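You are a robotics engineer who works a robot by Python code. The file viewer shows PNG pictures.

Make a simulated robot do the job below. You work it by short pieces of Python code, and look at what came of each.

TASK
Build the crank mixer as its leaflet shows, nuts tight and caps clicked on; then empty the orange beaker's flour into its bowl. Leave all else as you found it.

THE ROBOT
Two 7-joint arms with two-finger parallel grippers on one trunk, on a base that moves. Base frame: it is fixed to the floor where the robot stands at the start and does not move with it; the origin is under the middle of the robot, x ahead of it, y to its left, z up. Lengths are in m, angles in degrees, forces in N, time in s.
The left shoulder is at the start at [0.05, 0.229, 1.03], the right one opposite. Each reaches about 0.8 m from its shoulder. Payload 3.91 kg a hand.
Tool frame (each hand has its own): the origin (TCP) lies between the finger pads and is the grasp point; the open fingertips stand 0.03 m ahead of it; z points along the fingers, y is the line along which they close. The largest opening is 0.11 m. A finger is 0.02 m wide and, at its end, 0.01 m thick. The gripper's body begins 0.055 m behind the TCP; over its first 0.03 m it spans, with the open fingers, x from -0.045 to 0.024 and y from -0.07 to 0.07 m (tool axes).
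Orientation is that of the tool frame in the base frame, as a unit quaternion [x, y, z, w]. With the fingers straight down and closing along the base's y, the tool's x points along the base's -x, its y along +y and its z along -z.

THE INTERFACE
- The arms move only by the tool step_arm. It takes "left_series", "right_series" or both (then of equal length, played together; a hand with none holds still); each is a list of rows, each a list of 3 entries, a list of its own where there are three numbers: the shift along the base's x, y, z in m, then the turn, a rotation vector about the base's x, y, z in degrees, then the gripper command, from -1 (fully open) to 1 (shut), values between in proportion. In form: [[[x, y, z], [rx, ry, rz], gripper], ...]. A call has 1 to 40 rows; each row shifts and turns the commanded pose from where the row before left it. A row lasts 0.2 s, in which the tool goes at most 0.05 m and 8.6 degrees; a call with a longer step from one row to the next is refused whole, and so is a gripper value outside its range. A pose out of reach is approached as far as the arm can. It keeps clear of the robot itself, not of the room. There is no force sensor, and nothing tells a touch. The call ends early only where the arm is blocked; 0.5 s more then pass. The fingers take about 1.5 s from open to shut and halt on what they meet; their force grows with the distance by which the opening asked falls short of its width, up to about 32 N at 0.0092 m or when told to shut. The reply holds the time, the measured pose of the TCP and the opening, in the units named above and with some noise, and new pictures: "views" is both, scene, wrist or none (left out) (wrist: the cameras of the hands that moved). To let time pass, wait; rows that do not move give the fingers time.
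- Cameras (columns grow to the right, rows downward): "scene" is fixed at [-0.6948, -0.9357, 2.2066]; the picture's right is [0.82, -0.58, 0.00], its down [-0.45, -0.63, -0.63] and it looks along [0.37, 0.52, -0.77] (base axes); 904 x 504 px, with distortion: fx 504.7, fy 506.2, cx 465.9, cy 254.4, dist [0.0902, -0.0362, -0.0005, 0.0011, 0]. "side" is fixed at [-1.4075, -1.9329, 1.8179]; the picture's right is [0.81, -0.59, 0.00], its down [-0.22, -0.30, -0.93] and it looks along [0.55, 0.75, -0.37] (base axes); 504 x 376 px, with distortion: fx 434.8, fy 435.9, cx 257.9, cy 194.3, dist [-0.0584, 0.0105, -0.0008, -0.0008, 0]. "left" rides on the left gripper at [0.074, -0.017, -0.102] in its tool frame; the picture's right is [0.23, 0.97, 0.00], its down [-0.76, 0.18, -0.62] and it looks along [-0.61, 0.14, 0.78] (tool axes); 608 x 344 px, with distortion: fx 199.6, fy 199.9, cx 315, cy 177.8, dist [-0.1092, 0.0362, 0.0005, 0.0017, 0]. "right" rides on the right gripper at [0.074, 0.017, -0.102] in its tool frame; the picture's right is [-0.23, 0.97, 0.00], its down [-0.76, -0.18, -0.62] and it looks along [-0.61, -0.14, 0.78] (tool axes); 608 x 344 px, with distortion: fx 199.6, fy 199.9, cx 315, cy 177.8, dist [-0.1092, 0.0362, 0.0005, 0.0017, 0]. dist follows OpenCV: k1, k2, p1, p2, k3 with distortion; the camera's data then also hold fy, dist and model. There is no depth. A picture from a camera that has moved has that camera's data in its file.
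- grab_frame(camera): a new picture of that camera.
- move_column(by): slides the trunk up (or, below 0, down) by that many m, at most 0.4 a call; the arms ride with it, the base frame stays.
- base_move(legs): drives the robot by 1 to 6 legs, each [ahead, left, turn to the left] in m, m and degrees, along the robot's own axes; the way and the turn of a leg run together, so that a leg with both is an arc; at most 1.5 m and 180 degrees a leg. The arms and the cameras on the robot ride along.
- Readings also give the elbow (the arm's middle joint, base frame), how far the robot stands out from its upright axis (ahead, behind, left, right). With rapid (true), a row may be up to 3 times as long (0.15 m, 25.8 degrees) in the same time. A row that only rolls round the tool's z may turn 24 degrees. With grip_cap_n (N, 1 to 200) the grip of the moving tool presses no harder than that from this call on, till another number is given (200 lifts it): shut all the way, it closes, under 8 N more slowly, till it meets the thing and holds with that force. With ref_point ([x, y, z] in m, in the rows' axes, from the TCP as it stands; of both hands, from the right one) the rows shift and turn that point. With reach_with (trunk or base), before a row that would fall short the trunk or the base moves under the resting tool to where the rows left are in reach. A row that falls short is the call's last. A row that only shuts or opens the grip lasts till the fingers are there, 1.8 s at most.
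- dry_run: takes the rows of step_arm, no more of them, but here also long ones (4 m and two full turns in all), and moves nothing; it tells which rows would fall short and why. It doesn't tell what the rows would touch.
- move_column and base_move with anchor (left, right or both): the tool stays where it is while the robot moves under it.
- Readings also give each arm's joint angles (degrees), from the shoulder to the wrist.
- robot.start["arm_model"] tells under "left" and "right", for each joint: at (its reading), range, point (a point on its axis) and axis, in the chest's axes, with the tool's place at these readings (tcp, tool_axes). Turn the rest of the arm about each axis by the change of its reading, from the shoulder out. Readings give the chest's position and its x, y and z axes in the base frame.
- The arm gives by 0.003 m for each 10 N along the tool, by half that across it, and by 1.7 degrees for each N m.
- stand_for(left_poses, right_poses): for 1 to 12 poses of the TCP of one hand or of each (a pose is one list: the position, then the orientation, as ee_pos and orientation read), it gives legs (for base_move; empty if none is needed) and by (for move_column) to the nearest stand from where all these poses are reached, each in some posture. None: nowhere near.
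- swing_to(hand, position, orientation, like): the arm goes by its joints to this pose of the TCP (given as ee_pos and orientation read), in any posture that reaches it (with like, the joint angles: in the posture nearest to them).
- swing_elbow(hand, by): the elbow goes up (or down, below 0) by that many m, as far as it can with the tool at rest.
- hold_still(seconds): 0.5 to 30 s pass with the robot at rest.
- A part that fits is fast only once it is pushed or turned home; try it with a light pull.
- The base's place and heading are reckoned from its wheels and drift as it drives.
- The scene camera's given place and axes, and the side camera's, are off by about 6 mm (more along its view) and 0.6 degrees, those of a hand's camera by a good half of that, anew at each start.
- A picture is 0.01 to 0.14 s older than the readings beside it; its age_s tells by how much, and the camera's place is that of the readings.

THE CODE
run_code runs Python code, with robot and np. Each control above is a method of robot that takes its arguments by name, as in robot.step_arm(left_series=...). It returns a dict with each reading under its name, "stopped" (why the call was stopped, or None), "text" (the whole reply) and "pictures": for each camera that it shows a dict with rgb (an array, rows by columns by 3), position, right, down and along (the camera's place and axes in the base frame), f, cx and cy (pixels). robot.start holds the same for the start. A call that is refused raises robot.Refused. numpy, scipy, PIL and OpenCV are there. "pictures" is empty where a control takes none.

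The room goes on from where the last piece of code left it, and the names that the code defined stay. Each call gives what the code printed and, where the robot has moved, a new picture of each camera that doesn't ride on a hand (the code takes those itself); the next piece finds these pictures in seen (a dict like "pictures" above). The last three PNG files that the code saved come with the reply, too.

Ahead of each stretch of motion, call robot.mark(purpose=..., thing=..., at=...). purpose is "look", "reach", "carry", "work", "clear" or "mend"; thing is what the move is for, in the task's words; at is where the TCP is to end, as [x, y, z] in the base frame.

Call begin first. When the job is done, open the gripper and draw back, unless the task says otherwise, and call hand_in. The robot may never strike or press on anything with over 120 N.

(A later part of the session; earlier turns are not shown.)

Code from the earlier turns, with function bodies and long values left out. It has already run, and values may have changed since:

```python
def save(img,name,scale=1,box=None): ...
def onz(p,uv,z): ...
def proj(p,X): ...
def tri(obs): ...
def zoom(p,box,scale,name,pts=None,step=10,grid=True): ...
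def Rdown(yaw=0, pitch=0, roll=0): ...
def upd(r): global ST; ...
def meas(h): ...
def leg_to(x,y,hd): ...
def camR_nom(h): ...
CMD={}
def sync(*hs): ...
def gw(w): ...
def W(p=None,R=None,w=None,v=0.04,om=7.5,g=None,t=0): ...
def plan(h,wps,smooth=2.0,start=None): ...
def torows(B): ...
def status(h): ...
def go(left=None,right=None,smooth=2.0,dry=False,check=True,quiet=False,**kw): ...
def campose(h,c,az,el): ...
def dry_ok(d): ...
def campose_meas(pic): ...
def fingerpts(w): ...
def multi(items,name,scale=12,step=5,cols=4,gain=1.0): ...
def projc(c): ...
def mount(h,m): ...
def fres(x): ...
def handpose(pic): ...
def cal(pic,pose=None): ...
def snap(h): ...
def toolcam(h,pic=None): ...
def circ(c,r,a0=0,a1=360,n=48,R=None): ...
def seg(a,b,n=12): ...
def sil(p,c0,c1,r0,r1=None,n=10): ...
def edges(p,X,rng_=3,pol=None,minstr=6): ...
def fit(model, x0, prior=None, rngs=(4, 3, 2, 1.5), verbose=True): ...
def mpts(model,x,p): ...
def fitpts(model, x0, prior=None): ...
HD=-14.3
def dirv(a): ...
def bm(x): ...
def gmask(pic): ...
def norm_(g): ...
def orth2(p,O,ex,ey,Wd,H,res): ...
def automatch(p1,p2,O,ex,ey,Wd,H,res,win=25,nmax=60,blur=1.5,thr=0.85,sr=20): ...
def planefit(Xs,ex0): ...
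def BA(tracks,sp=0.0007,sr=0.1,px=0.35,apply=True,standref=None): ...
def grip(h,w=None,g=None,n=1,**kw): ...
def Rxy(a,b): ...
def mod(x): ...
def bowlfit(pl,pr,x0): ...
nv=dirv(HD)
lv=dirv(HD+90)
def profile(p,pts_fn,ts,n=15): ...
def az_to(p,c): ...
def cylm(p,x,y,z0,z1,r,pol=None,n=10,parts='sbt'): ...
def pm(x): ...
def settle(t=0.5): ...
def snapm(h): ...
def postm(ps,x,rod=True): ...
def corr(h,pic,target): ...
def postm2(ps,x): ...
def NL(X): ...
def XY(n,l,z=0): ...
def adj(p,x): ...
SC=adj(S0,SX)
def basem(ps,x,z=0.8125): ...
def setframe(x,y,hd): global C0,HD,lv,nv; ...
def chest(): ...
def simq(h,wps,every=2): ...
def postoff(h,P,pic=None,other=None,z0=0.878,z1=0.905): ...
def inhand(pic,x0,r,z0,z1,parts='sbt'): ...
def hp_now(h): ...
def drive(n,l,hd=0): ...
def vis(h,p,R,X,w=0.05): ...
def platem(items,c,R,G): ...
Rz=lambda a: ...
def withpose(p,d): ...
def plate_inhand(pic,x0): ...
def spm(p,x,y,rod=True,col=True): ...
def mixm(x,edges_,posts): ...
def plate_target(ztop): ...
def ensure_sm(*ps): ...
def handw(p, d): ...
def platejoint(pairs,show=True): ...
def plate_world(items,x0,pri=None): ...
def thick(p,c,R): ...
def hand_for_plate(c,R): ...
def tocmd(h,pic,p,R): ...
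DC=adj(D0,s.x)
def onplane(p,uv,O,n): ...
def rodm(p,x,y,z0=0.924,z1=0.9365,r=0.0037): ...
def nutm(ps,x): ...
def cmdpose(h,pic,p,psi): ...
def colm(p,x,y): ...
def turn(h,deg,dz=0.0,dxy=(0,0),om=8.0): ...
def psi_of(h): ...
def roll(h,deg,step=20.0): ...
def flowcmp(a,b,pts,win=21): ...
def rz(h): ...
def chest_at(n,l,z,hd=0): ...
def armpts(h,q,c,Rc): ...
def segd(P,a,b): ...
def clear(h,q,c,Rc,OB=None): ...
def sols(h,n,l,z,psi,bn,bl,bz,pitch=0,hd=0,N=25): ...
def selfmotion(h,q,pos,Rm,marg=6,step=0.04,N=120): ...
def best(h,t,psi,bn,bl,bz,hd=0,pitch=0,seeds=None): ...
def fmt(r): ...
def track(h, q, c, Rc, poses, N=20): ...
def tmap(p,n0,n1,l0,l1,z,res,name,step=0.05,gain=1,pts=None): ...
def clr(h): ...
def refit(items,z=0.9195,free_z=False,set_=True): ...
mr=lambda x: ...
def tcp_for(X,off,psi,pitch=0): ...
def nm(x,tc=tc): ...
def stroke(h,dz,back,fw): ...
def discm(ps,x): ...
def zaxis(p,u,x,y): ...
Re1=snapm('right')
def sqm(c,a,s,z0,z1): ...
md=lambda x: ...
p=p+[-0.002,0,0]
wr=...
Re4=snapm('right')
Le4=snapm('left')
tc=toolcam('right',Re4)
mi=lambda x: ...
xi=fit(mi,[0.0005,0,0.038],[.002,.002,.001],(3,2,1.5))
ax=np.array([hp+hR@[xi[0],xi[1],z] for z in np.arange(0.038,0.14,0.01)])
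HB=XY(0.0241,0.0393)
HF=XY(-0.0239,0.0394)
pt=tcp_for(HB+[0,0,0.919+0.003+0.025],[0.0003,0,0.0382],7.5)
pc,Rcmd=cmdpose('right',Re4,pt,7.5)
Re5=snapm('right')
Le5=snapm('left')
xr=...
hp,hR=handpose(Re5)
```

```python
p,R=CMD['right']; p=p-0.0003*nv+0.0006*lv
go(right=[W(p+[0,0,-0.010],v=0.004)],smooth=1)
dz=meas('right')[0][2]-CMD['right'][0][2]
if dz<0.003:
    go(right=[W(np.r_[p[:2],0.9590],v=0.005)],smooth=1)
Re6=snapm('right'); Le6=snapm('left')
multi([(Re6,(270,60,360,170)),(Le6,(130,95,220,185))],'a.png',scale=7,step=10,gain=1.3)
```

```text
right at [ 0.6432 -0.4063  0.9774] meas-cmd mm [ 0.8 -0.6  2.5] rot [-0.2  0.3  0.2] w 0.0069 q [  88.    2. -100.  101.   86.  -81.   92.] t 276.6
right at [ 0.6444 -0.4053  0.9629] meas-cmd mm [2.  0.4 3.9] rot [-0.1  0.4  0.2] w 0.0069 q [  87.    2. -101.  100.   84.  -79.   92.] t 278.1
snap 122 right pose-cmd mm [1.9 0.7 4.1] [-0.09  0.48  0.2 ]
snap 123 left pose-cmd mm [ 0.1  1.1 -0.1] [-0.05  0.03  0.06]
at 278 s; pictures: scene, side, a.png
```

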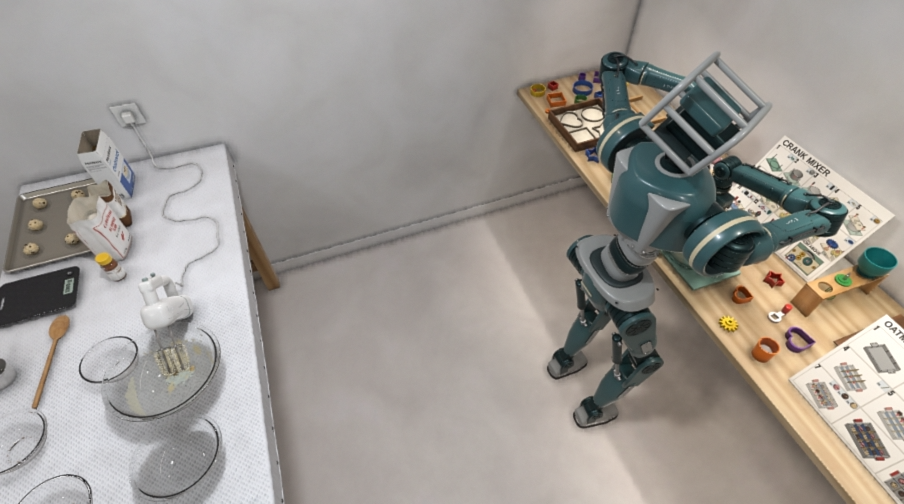

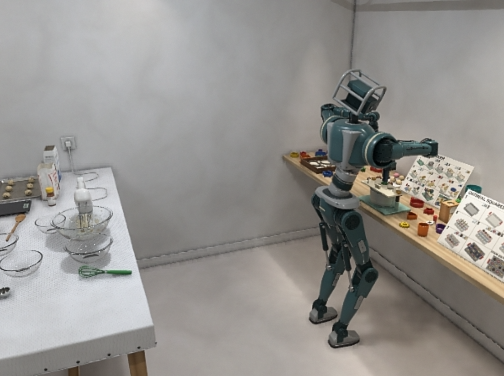

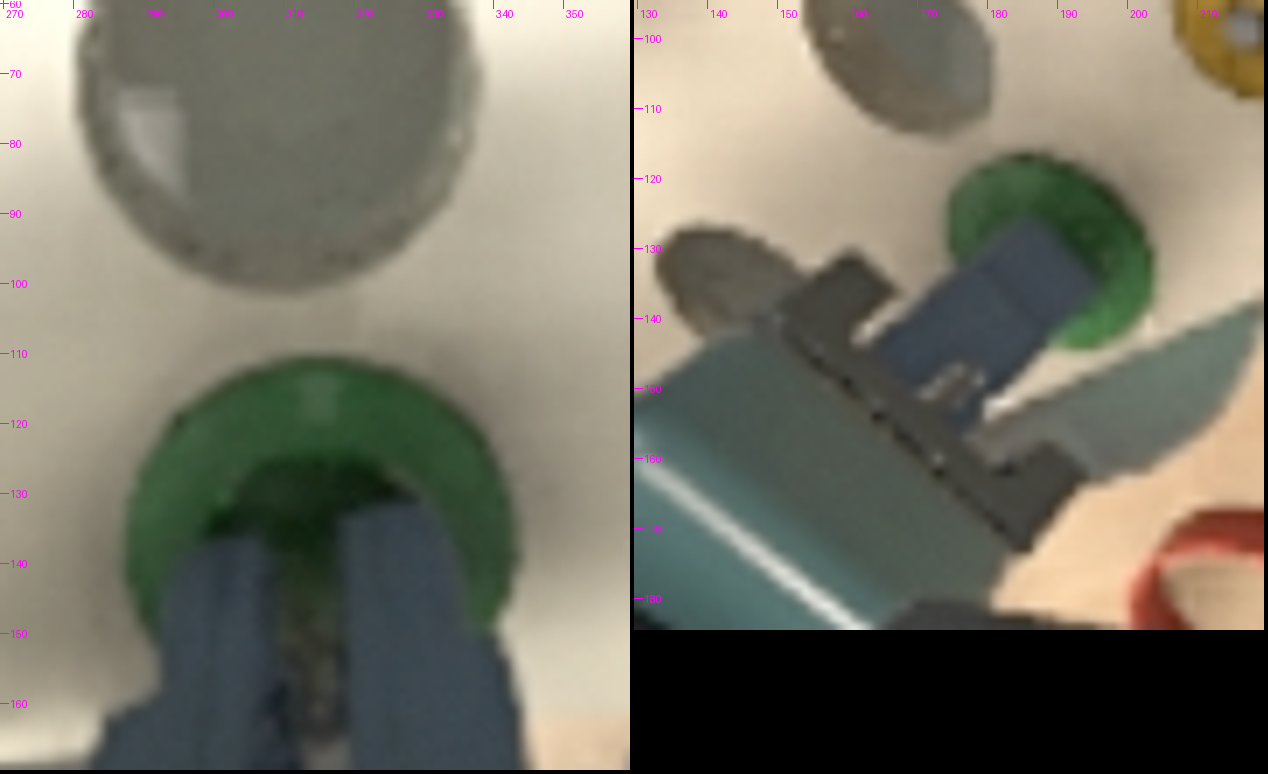

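```python
xr,m=refit([(Re6,'F',0.05,0.45),(Re6,'R'),(Re6,'L',0.2,0.97),(Re6,'B',0.03,0.2),(Re6,'B',0.8,0.97),(Re6,'hop'),(Re6,'b1')],free_z=True,set_=False)
hp,hR=handpose(Re6); print('flange top',NL(hp+hR@[0.0003,0,0.0382]),'hole',NL(np.r_[xr[:2],xr[3]]+Rz(xr[2])@[0.0241,0.0393,0]))
xl,m=refit([(Le6,k) for k in('F','L','b1')]+[(Le6,'B',0.7,0.97),(Le6,'R',0.03,0.4)],free_z=True,set_=False)
Hh=np.r_[xl[:2],0]+Rz(xl[2])@[0.0241,0.0393,0]
md=lambda x:[(Le6,circ([Hh[0]+x[1],Hh[1]+x[2],x[0]],0.0227,az_to(Le6,Hh)-75,az_to(Le6,Hh)+75,16))]
x=fit(md,[0.920,0,0],[.005,.0004,.0004],(3,2,1.5)); print('flange bottom above plate',x[0]-xl[3])
zoom(Le6,(160,105,220,155),12,'a.png',mpts(md,x,Le6))
```

```text
fit [  0.6113  -0.4376 -14.1285   0.9185] sd mm [ 0.06  0.06 37.21  0.07] n 159 med px 0.14
shift NL mm [0.2 0.5] hd -0.32 z 0.9185
flange top [0.0244 0.04   0.9249] hole [0.0245 0.0396 0.9185]
fit [  0.6121  -0.4381 -13.6869   0.9193] sd mm [ 0.1   0.22 56.37  0.23] n 146 med px 0.13
shift NL mm [1.2 0.1] hd 0.12 z 0.9193
fit [ 0.9208 -0.0002 -0.    ] sd mm [0.68 0.25 0.4 ] n 16 med px 0.14
flange bottom above plate 0.0014748467043051994
at 278 s; pictures: a.png
```

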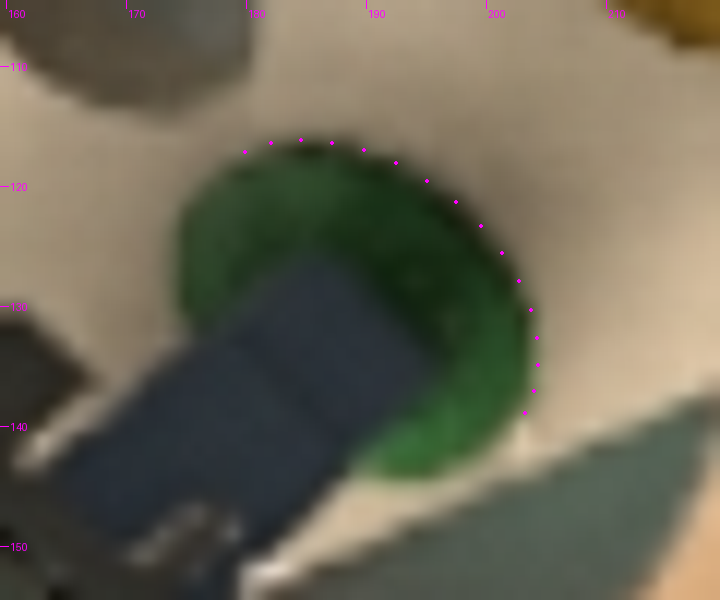

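```python
p,R=CMD['right']
go(right=[W(p+[0,0,-0.0015],t=1)],smooth=0.5)
robot.mark(purpose='reach',thing='second green beater',at=XY(0.268,-0.3145,0.946).tolist())
p,R=CMD['right']
wr=[W(p,w=0.022,t=2),W(p+[0,0,0.02],v=0.015),W(p+[0,0,0.055],v=0.03),W(XY(0.10,-0.15,1.04),Rdown(HD+4),v=0.048),W(XY(0.25,-0.305,1.035),Rdown(HD+0),v=0.048),W(XY(0.268,-0.3145,1.015),v=0.02),W(XY(0.268,-0.3145,0.992),v=0.012)]
simq('right',wr,3)
Ht=XY(0.35,-0.33,0.97); print(proj(seen['scene'],Ht))
print('hopper',NL(tri([(SC|{'rgb':seen['scene']['rgb']},(878,260)),(DC|{'rgb':seen['side']['rgb']},(473.5,187))])[0]))
```

```text
right at [ 0.6444 -0.4052  0.9629] meas-cmd mm [2.  0.5 5.4] rot [-0.1  0.4  0.2] w 0.0069 q [  87.    2. -101.  100.   84.  -79.   92.] t 278.6
[0.023 0.039 0.958] [  85.    2. -101.  100.   82.  -80.   92.] elbow [ 0.05 -0.26  1.2 ] 0.0
[0.023 0.039 0.961] [  84.    2. -100.  100.   82.  -81.   92.] elbow [ 0.05 -0.26  1.2 ] 0.0
[0.031 0.018 1.013] [ 91.   7. -97. 104.  89. -83.  91.] elbow [ 0.05 -0.28  1.24] 0.0
[ 0.083 -0.108  1.034] [ 95.  29. -97. 111.  92. -84.  77.] elbow [ 0.02 -0.4   1.25] 0.0
[ 0.166 -0.218  1.038] [ 94.  42. -96.  98.  92. -86.  54.] elbow [-0.02 -0.46  1.25] 0.0
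[ 0.254 -0.306  1.028] [ 91.  40. -94.  72.  92. -87.  32.] elbow [-0.01 -0.45  1.23] 0.0
[ 0.268 -0.314  0.995] [ 86.  38. -92.  66.  89. -85.  29.] elbow [-0.   -0.44  1.21] 0.0
[ 0.268 -0.314  0.992] [ 85.  38. -91.  66.  88. -85.  29.] elbow [-0.   -0.44  1.21] 0.0
[873.7804 262.1949]
hopper [ 0.3528 -0.3301  0.9745]
at 279 s; pictures: scene, side
```

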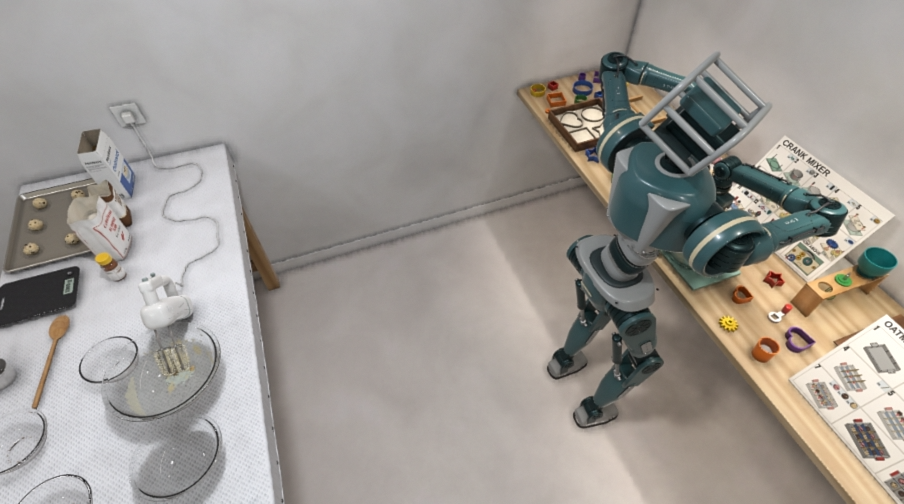

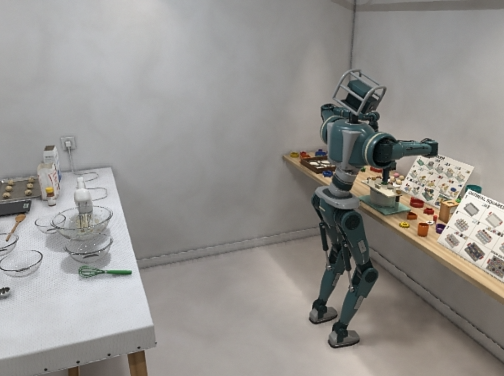

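```python
go(right=wr)
Rf1=snapm('right'); save(Rf1['rgb'],'a.png',2)
Lf1=snapm('left')
md=lambda x:discm([Rf1],[x[0],x[1],x[2],0.0227,0.003])
X0=XY(0.268,-0.3145)
xb=fit(md,[X0[0],X0[1],0.908],[.003,.003,.001],(4,3,2,1.5)); print(NL(xb),NL(handpose(Rf1)[0]))
xl,m=refit([(Lf1,k) for k in('F','L','b1','hop','R','B')],free_z=True,set_=False)
Hh=np.r_[xl[:2],0]+Rz(xl[2])@[0.0241,0.0393,0]
m2=lambda x:discm([Lf1],[Hh[0]+x[1],Hh[1]+x[2],x[0],0.0227,0.003])
x=fit(m2,[0.923,0,0],[.005,.0004,.0004],(3,2,1.5)); print('flange top above plate',x[0]-xl[3])
multi([(Rf1,(285,90,345,150),np.vstack([mpts(md,xb,Rf1),proj(Rf1,sqm(xb,0,0.008,0.913,0.932))])),(Lf1,(160,100,220,160),mpts(m2,x,Lf1))],'b.png',scale=10,gain=1.3)
```

```text
right at [ 0.7984 -0.8071  0.9919] meas-cmd mm [ 2.2  0.2 -0.1] rot [0.2 0.4 0.4] w 0.0219 q [ 89.  37. -98.  65.  93. -82.  28.] t 282.8
snap 124 right pose-cmd mm [ 2.1  0.7 -0.5] [0.28 0.44 0.32]
snap 125 left pose-cmd mm [1.3 1.7 0.8] [-0.03 -0.   -0.04]
fit [ 0.7968 -0.8085  0.9074] sd mm [0.23 0.2  0.73] n 22 med px 0.12
[ 0.2688 -0.3154  0.9074] [ 0.2699 -0.3134  0.9915]
fit [  0.6123  -0.4378 -13.8819   0.9193] sd mm [ 0.09  0.19 52.82  0.22] n 170 med px 0.12
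shift NL mm [1.3 0.4] hd -0.07 z 0.9193
fit [ 0.9236 -0.0002 -0.0001] sd mm [0.54 0.19 0.39] n 30 med px 0.13
flange top above plate 0.00437177463505134
at 283 s; pictures: scene, side, a.png, b.png
```

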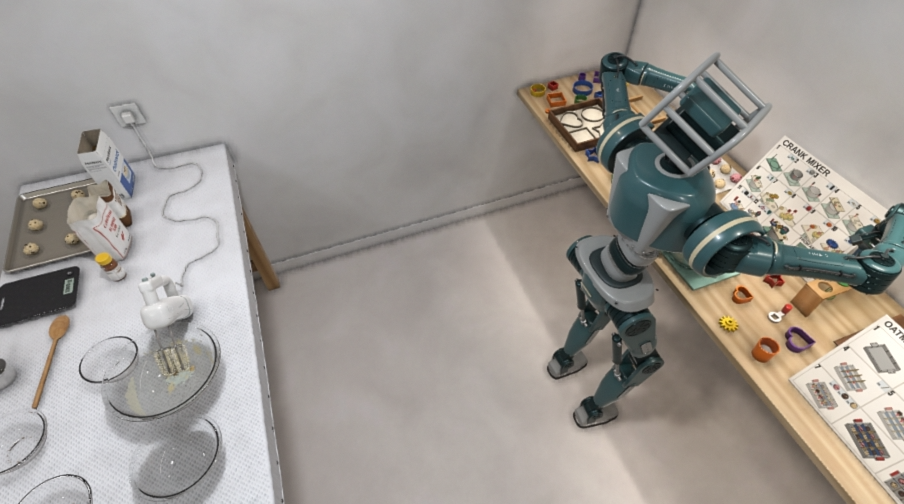

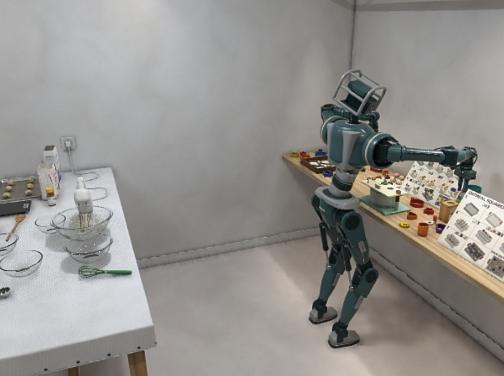

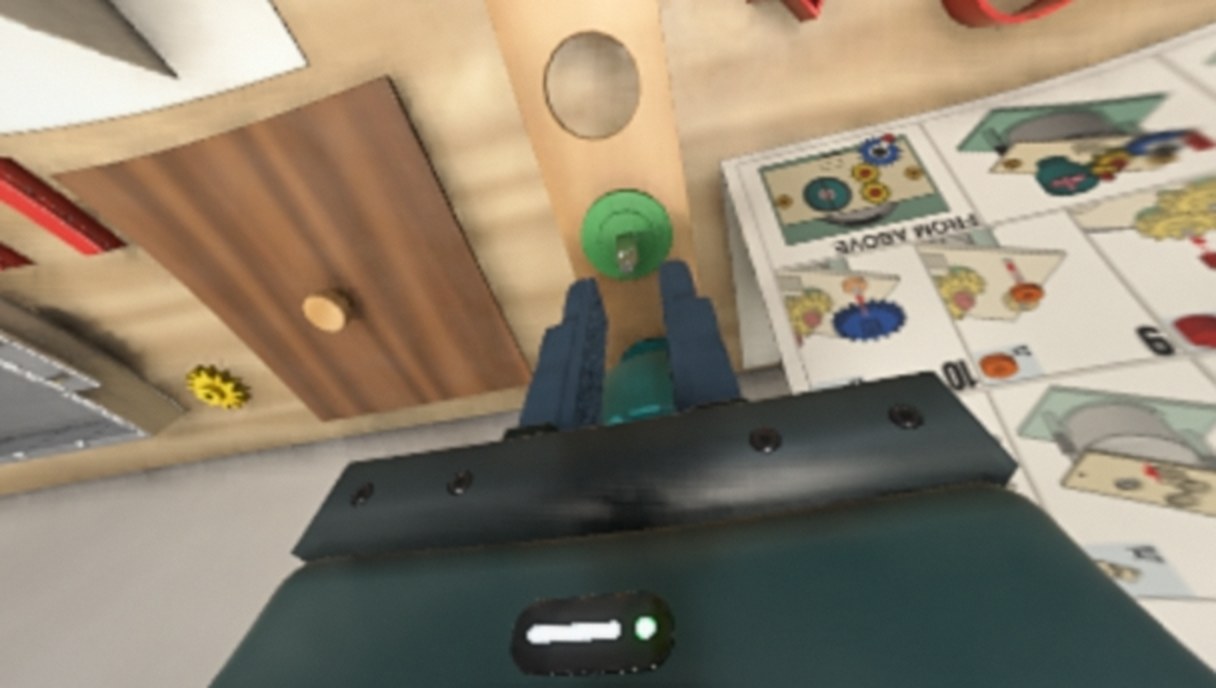

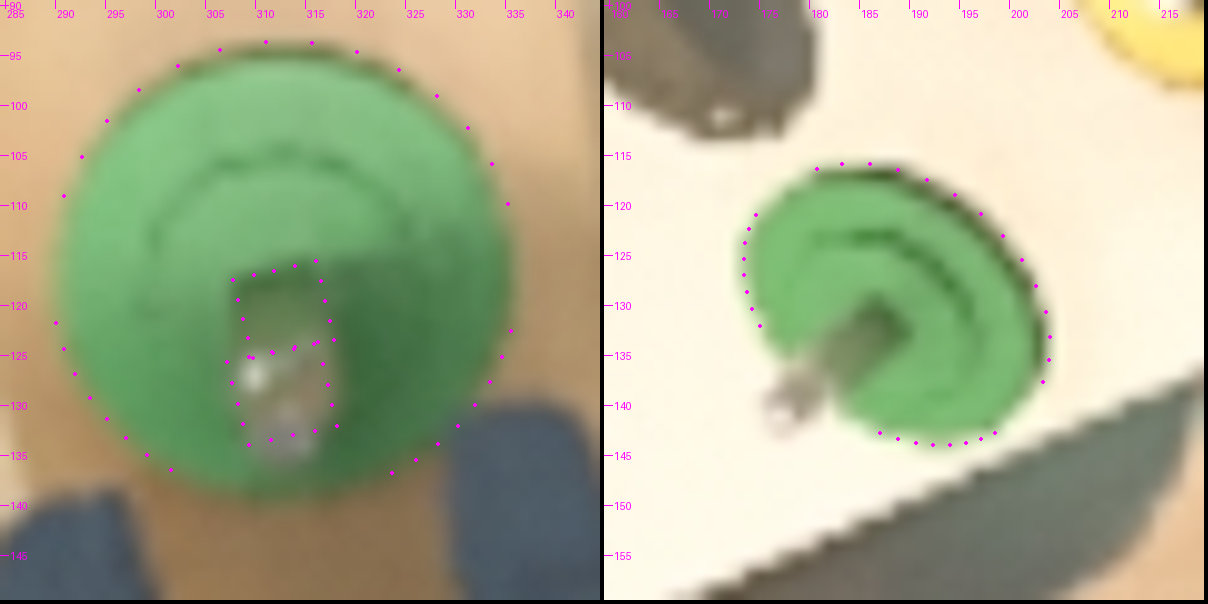

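```python
B2=np.array([xb[0],xb[1],0.946]); pc,Rcmd=cmdpose('right',Rf1,B2,0)
go(right=[W(pc+[0,0,0.012],Rcmd,w=0.022,v=0.018),W(pc,v=0.006)],smooth=1.5)
Rf2=snapm('right')
md=lambda x:[(Rf2,circ([x[0],x[1],x[2]-0.003],0.0227,az_to(Rf2,x)-60,az_to(Rf2,x)+60,16)),(Rf2,circ([x[0],x[1],x[2]],0.0227,az_to(Rf2,x)+160,az_to(Rf2,x)+200,8))]
xb2=fit(md,[B2[0],B2[1],0.9085],[.003,.003,.001],(3,2,1.5)); hp,hR=handpose(Rf2); it=hR.T@(xb2-hp); print('in tool',(it*1000).round(1))
zoom(Rf2,(265,95,365,190),9,'a.png',mpts(md,xb2,Rf2))
if abs(it[0])<0.003 and abs(it[1])<0.002:
    grip('right',g=1)
    robot.mark(purpose='carry',thing='second green beater',at=XY(-0.024,0.0394,0.963).tolist())
    p,R=CMD['right']
    go(right=[W(p+[0,0,0.02],v=0.01),W(p+[-0.001,0,0.06],v=0.015)],smooth=1.5)
    Rf3=snapm('right'); save(Rf3['rgb'],'b.png',2)
```

```text
right at [ 0.7956 -0.8101  0.9469] meas-cmd mm [ 1.  -1.   0.4] rot [ 0.3  0.4 -0. ] w 0.0219 q [ 84.  37. -98.  64.  91. -78.  28.] t 284.4
snap 126 right pose-cmd mm [ 1.4 -0.6  0.6] [0.26 0.45 0.02]
fit [ 0.7966 -0.8086  0.9081] sd mm [0.24 0.22 0.54] n 23 med px 0.14
in tool [-0.2  1.3 39. ]
right at [ 0.7955 -0.81    0.9468] meas-cmd mm [ 0.9 -0.9  0.3] rot [ 0.3  0.4 -0. ] w 0.0067 q [ 84.  37. -98.  64.  91. -78.  28.] t 285.2
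right at [ 0.7937 -0.8093  1.0077] meas-cmd mm [ 0.1 -0.2  1.2] rot [ 0.3  0.4 -0. ] w 0.0067 q [ 91.  39. -98.  67.  93. -84.  29.] t 287.1
snap 127 right pose-cmd mm [ 0.7 -0.3  0.2] [0.31 0.49 0.  ]
at 287 s; pictures: scene, side, a.png, b.png
```

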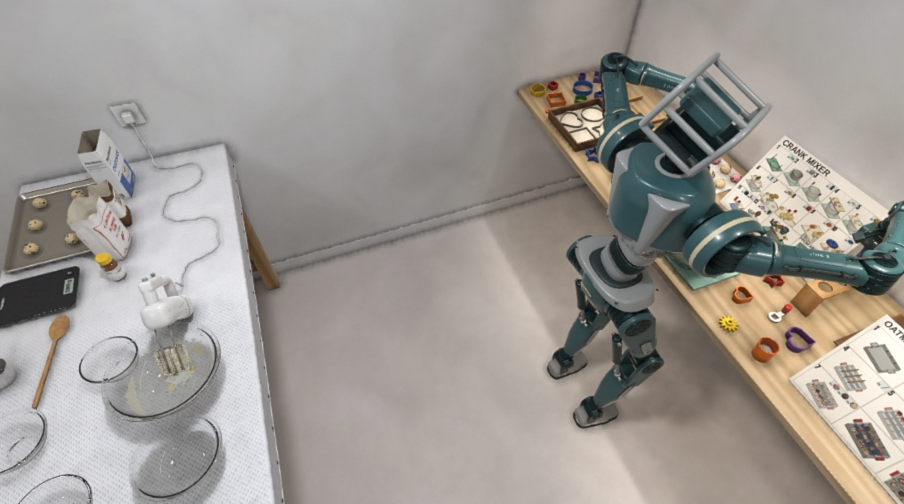

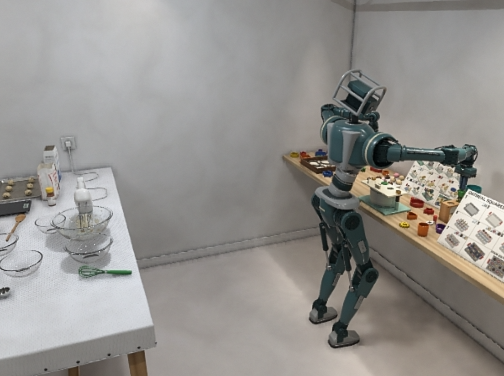

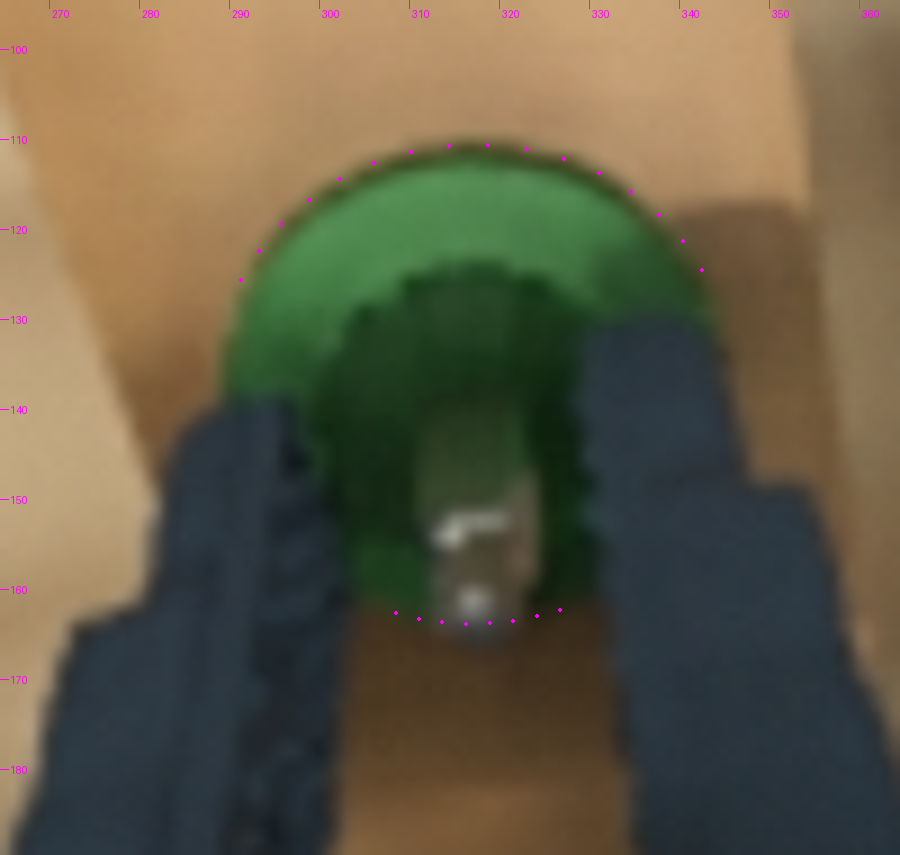

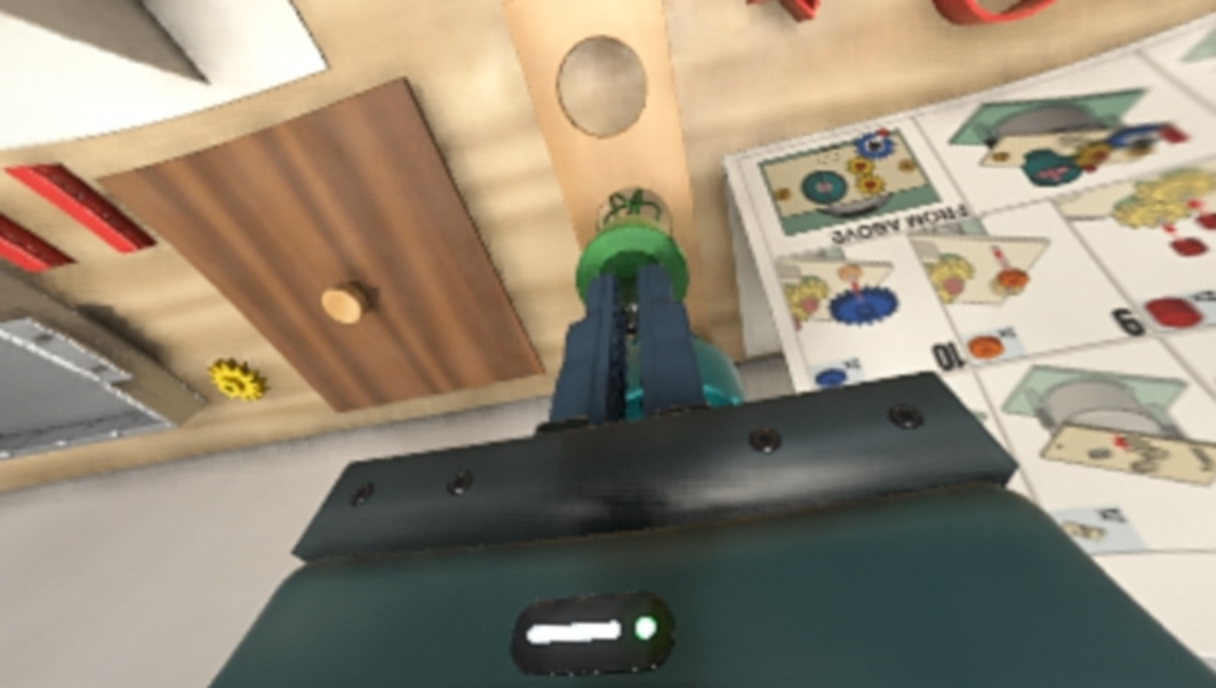

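```python
p,R=CMD['right']
wr=[W(p+[0,0,0.045],v=0.015),W(p+[0,0,0.085],v=0.03),W(XY(0.15,-0.2,1.105),v=0.045),W(HF+[0,0,1.105]-0.012*lv,Rdown(HD+7.5),v=0.045),W(HF+[0,0,1.095],v=0.01),W(HF+[0,0,1.075],v=0.01)]
go(right=wr)
Rf4=snapm('right'); Lf4=snapm('left')
xr,m=refit([(Rf4,'F',0.05,0.97),(Rf4,'R'),(Rf4,'L',0.05,0.97),(Rf4,'B',0.03,0.25),(Rf4,'B',0.85,0.97),(Rf4,'hop')],free_z=True,set_=False)
hp,hR=handpose(Rf4); tc=toolcam('right',Rf4)
mi=lambda x:[(tc,circ([x[0],x[1],x[2]],0.0227,-100,-40,8)),(tc,circ([x[0],x[1],x[2]],0.0227,40,95,8))]
xi=fit(mi,[0.0,0,0.039],[.002,.002,.001],(3,2,1.5))
ax=np.array([hp+hR@[xi[0],xi[1],z] for z in np.arange(0.038,0.14,0.01)])
multi([(Rf4,(280,70,350,150),np.vstack([proj(Rf4,ax),mpts(mi,xi,tc)])),(Lf4,(90,75,190,165),proj(Lf4,ax))],'a.png',scale=7,step=10,gain=1.3)
print(NL(ax[0]),NL(ax[-1]),'hole',NL(np.r_[xr[:2],xr[3]]+Rz(xr[2])@[-0.0239,0.0394,0]))
save(Rf4['rgb'],'b.png',2)
```

```text
right at [ 0.5992 -0.3931  1.0772] meas-cmd mm [2.  0.9 2.2] rot [-0.2  0.6 -0.1] w 0.0067 q [101.   1. -92. 108. 100. -85.  99.] t 291.6
snap 128 right pose-cmd mm [1.7 1.8 2. ] [-0.2   0.56 -0.07]
snap 129 left pose-cmd mm [1.3 1.8 0.8] [0.04 0.03 0.02]
fit [  0.6102  -0.4374 -14.2139   0.9196] sd mm [ 0.08  0.1  45.57  0.16] n 175 med px 0.13
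shift NL mm [-0.9  0.3] hd -0.4 z 0.9196
fit [-0.0008  0.0001  0.0403] sd mm [0.3  0.17 0.79] n 16 med px 0.25
[-0.0222  0.0415  1.039 ] [-0.0231  0.0409  0.939 ] hole [-0.0246  0.0399  0.9196]
at 292 s; pictures: scene, side, a.png, b.png
```

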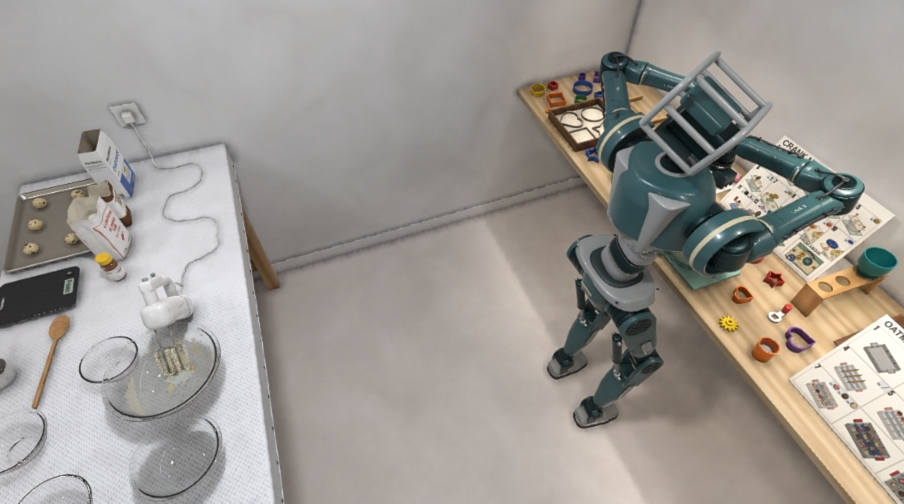

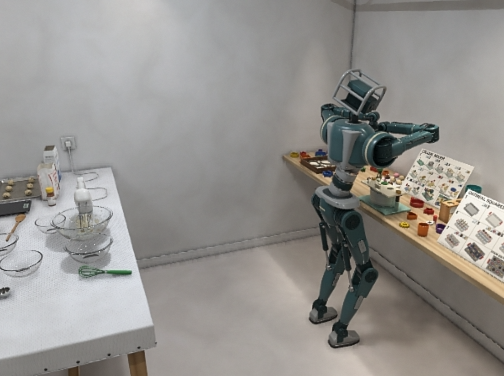

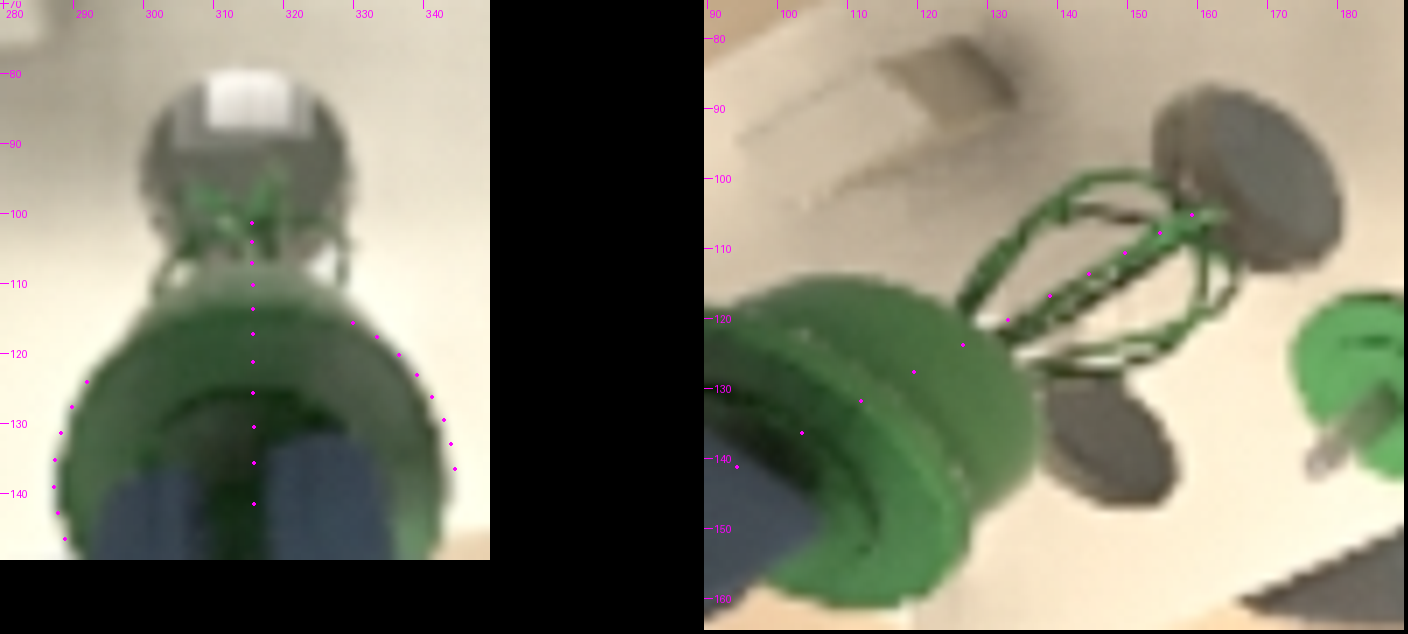

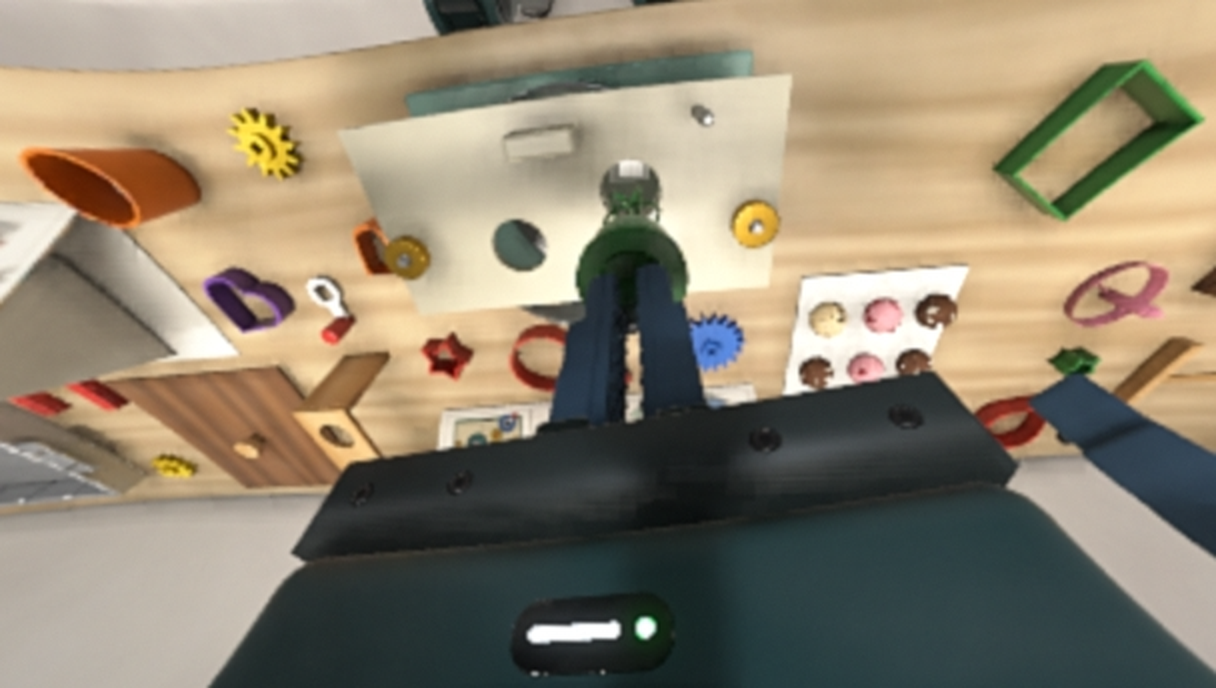

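```python
HFm=np.r_[xr[:2],0]+Rz(xr[2])@[-0.0239,0.0394,0]
pt=tcp_for(HFm+[0,0,0.949],[-0.0004,0,0.039],7.5); pc,Rcmd=cmdpose('right',Rf4,pt,7.5)
go(right=[W(pc+[0,0,0.075],Rcmd,v=0.008),W(pc+[0,0,0.03],v=0.012),W(pc,v=0.012)],smooth=1.5)
Rf5=snapm('right'); Lf5=snapm('left')
xr,m=refit([(Rf5,'F',0.05,0.97),(Rf5,'R'),(Rf5,'L',0.05,0.97),(Rf5,'B',0.03,0.25),(Rf5,'B',0.85,0.97),(Rf5,'hop')],free_z=True,set_=False)
hp,hR=handpose(Rf5); print('journal bottom',NL(hp+hR@[-0.0004,0,0.062]),'hole',NL(np.r_[xr[:2],xr[3]]+Rz(xr[2])@[-0.0239,0.0394,0]))
multi([(Rf5,(270,60,360,170)),(Lf5,(110,70,200,160))],'a.png',scale=7,step=10,gain=1.3)
```

```text
right at [ 0.5956 -0.3942  0.9836] meas-cmd mm [ 1.1  0.9 -2.4] rot [0.1 0.1 0.2] w 0.0067 q [  94.   -0. -103.  109.   89.  -76.  102.] t 294.1
snap 130 right pose-cmd mm [ 1.1  1.3 -2.4] [0.08 0.15 0.08]
snap 131 left pose-cmd mm [1.3 1.7 0.8] [ 0.02 -0.03 -0.04]
fit [  0.6104  -0.437  -13.925    0.9183] sd mm [ 0.06  0.08 36.08  0.09] n 168 med px 0.15
shift NL mm [-0.8  0.8] hd -0.11 z 0.9183
journal bottom [-0.0247  0.0397  0.9216] hole [-0.0246  0.0402  0.9183]
at 294 s; pictures: scene, side, a.png
```

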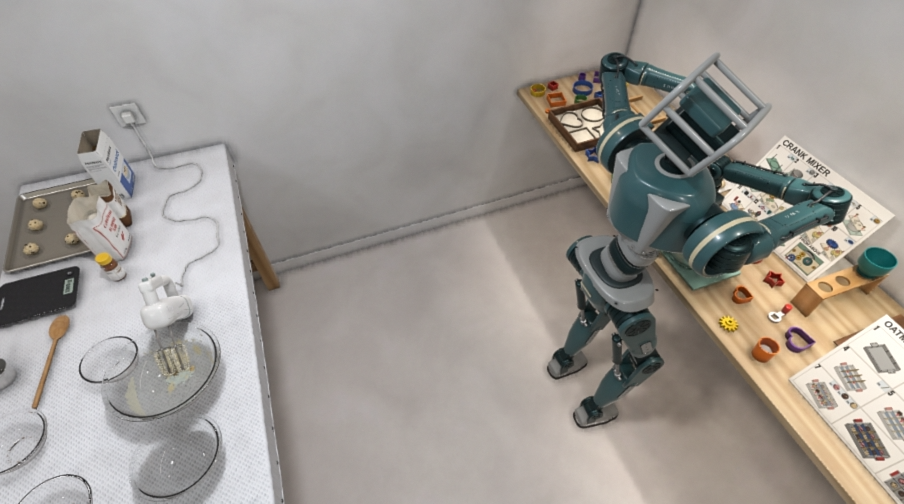

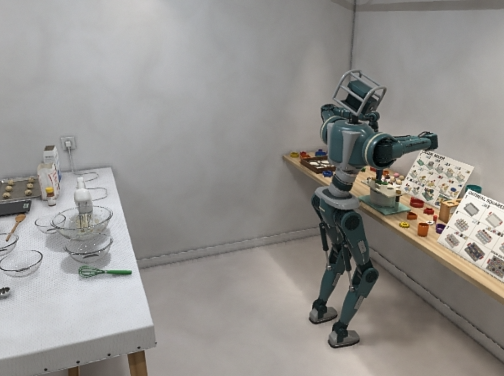

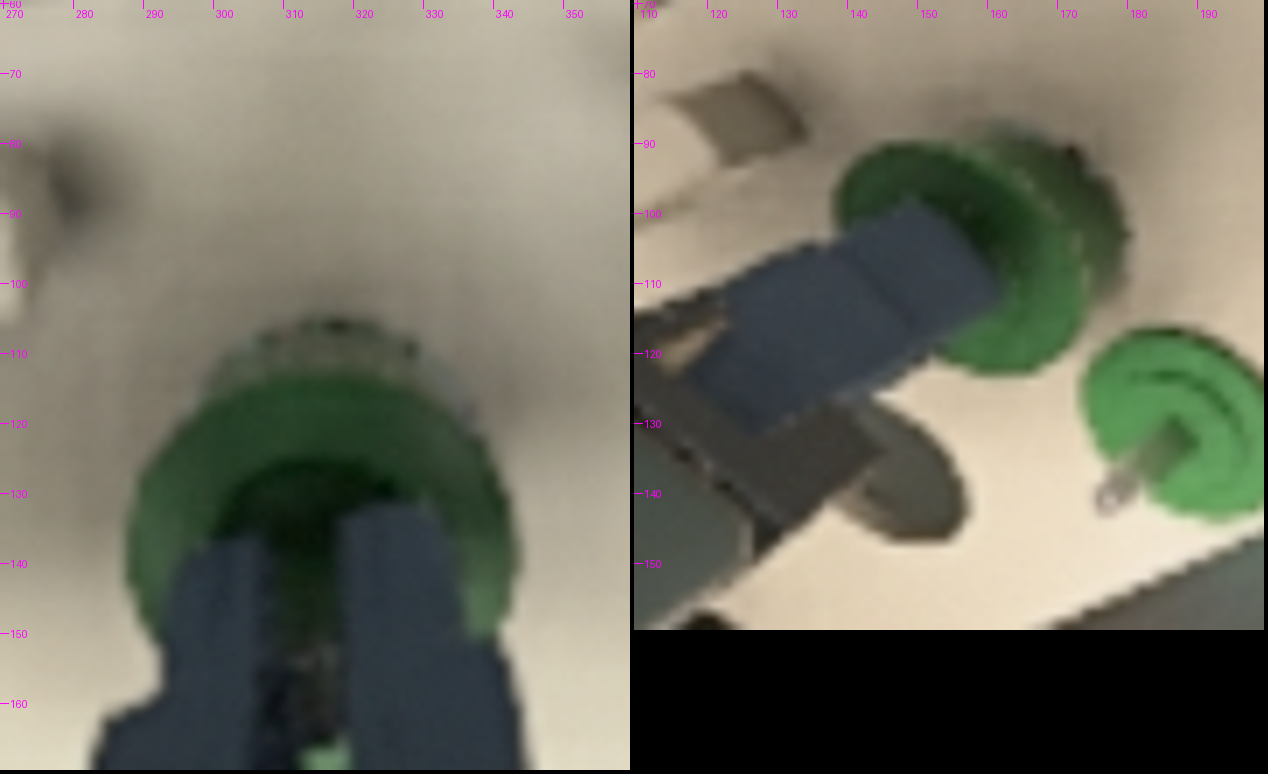

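```python
p,R=CMD['right']; p=p+0.0004*lv
go(right=[W(p+[0,0,-0.010],v=0.004)],smooth=1)
dz=meas('right')[0][2]-CMD['right'][0][2]
if dz<0.002:
    go(right=[W(np.r_[p[:2],0.9605],v=0.005)],smooth=1)
Rf6=snapm('right'); Lf6=snapm('left')
multi([(Rf6,(270,60,360,170)),(Lf6,(120,70,210,160))],'a.png',scale=7,step=10,gain=1.3)
print('gear1',NL(onz(Rf4,(132.5,72),0.808)),NL(onz(Re4,(112,39),0.808)))
print('gear2',NL(onz(Rf1,(109,193.5),0.808)),NL(onz(Re1,(136,213.5),0.808)))
```

```text
right at [ 0.5966 -0.3945  0.9753] meas-cmd mm [ 2.   0.2 -0.7] rot [0.2 0.3 0.2] w 0.0067 q [  93.   -0. -104.  109.   88.  -75.  102.] t 295.2
right at [ 0.5964 -0.3937  0.9627] meas-cmd mm [1.8 1.  2.2] rot [-0.2  0.4  0.1] w 0.0067 q [  92.   -1. -105.  108.   87.  -75.  102.] t 296.5
snap 132 right pose-cmd mm [1.1 1.5 2. ] [-0.22  0.49  0.06]
snap 133 left pose-cmd mm [1.2 1.5 0.9] [ 0.03 -0.04 -0.04]
gear1 [-0.0756 -0.2834  0.808 ] [-0.0747 -0.2831  0.808 ]
gear2 [ 0.36   -0.7837  0.808 ] [ 0.3597 -0.7859  0.808 ]
at 297 s; pictures: scene, side, a.png
```

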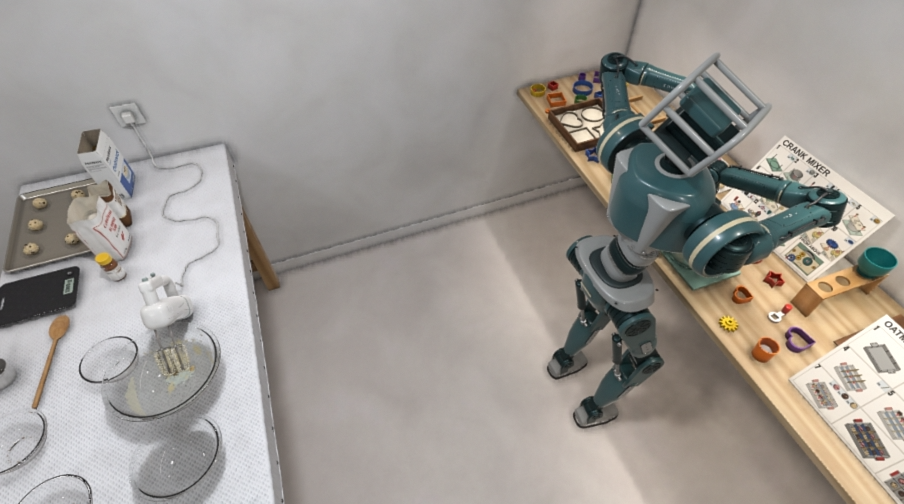

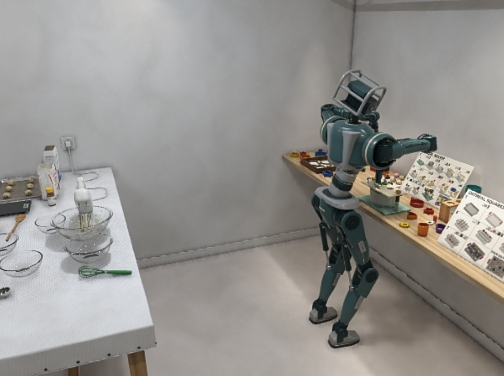

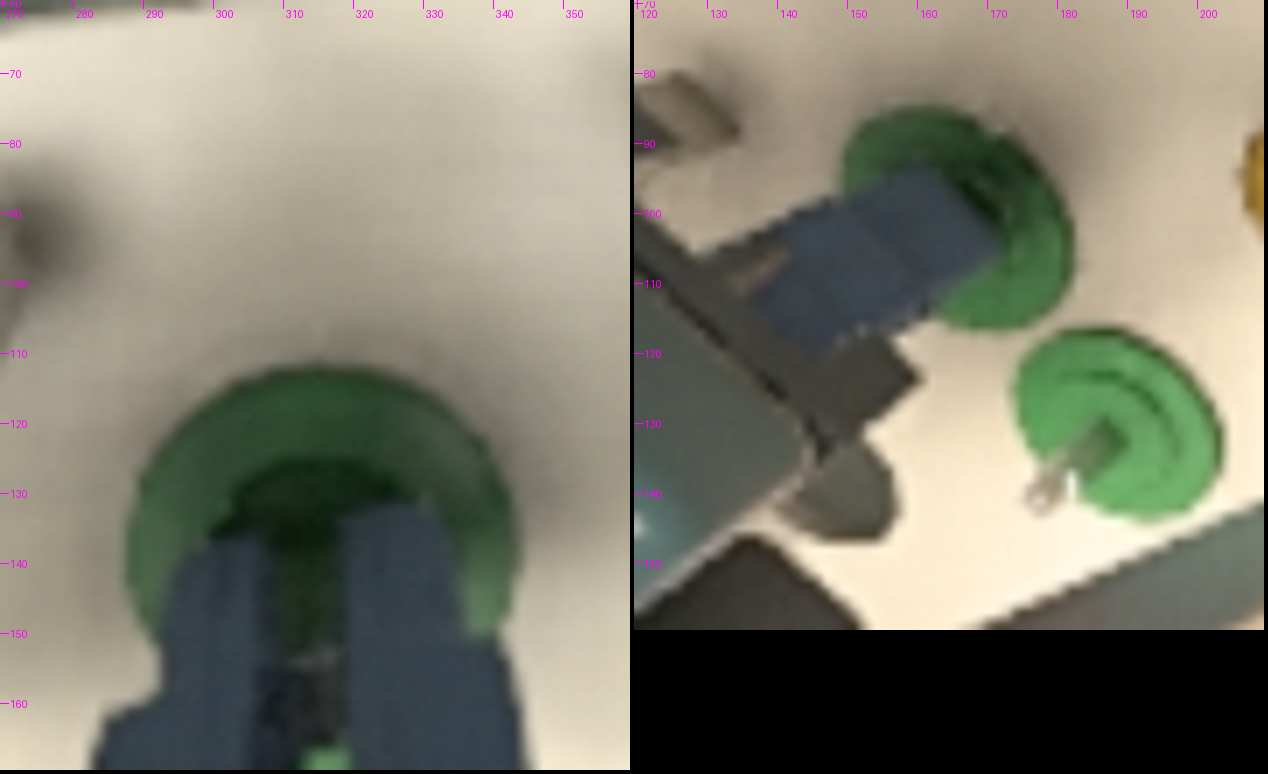

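```python
G1=XY(-0.0752,-0.2832)
robot.mark(purpose='reach',thing='first yellow gear',at=(G1+[0,0,0.8345]).tolist())
p,R=CMD['right']
wr=[W(p,w=0.022,t=2),W(p+[0,0,0.02],v=0.015),W(p+[0,0,0.05],v=0.03),W(XY(-0.05,-0.2,1.01),Rdown(HD+10.5),w=0.07,v=0.048),W(G1+[0,0,0.95],v=0.04),W(G1+[0,0,0.91],v=0.025),W(G1+[0,0,0.895],v=0.012)]
simq('right',wr,3)
go(right=wr)
Rg1=snapm('right'); save(Rg1['rgb'],'a.png',2)
Lg1=snapm('left'); zoom(Lg1,(130,70,220,160),8,'b.png')
```

```text
[-0.026  0.038  0.96 ] [  88.    0. -103.  109.   83.  -78.  102.] elbow [ 0.05 -0.25  1.21] 0.0
[-0.026  0.038  0.964] [  87.    1. -102.  109.   83.  -80.  102.] elbow [ 0.05 -0.25  1.21] 0.0
[-0.029  0.007  1.009] [ 93.   7. -98. 116.  89. -82. 102.] elbow [ 0.05 -0.28  1.24] 0.0
[-0.043 -0.133  1.01 ] [  95.   35. -101.  138.   86.  -81.   94.] elbow [ 0.01 -0.43  1.25] 0.0
[-0.065 -0.249  0.974] [  85.   67. -104.  143.   73.  -82.   73.] elbow [-0.12 -0.54  1.21] 0.031
[-0.075 -0.283  0.908] [  66.   74. -102.  143.   57.  -76.   65.] elbow [-0.17 -0.56  1.18] 0.006
[-0.075 -0.283  0.895] [ 58.  73. -97. 142.  54. -76.  64.] elbow [-0.17 -0.56  1.17] 0.0
NOT RUN: right hand would fall short: row 11, 12, 13 (row 11: joint 4 at its end (1 is at the shoulder); short by 0.029 m and 0.0 degrees; another posture of the arm reaches the last pose; with reach_with the robot looks for a place from which the rows are in reach)
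Traceback (most recent call last):
  File "code149", line 6, in <module>
    go(right=wr)
    ~~^^^^^^^^^^
  File "code8", line 54, in go
    if not dry_ok(d): print('NOT RUN:',d['text']); raise RuntimeError('dry run')
                                                   ^^^^^^^^^^^^^^^^^^^^^^^^^^^^^
RuntimeError: dry run
at 297 s; pictures: scene, side
```

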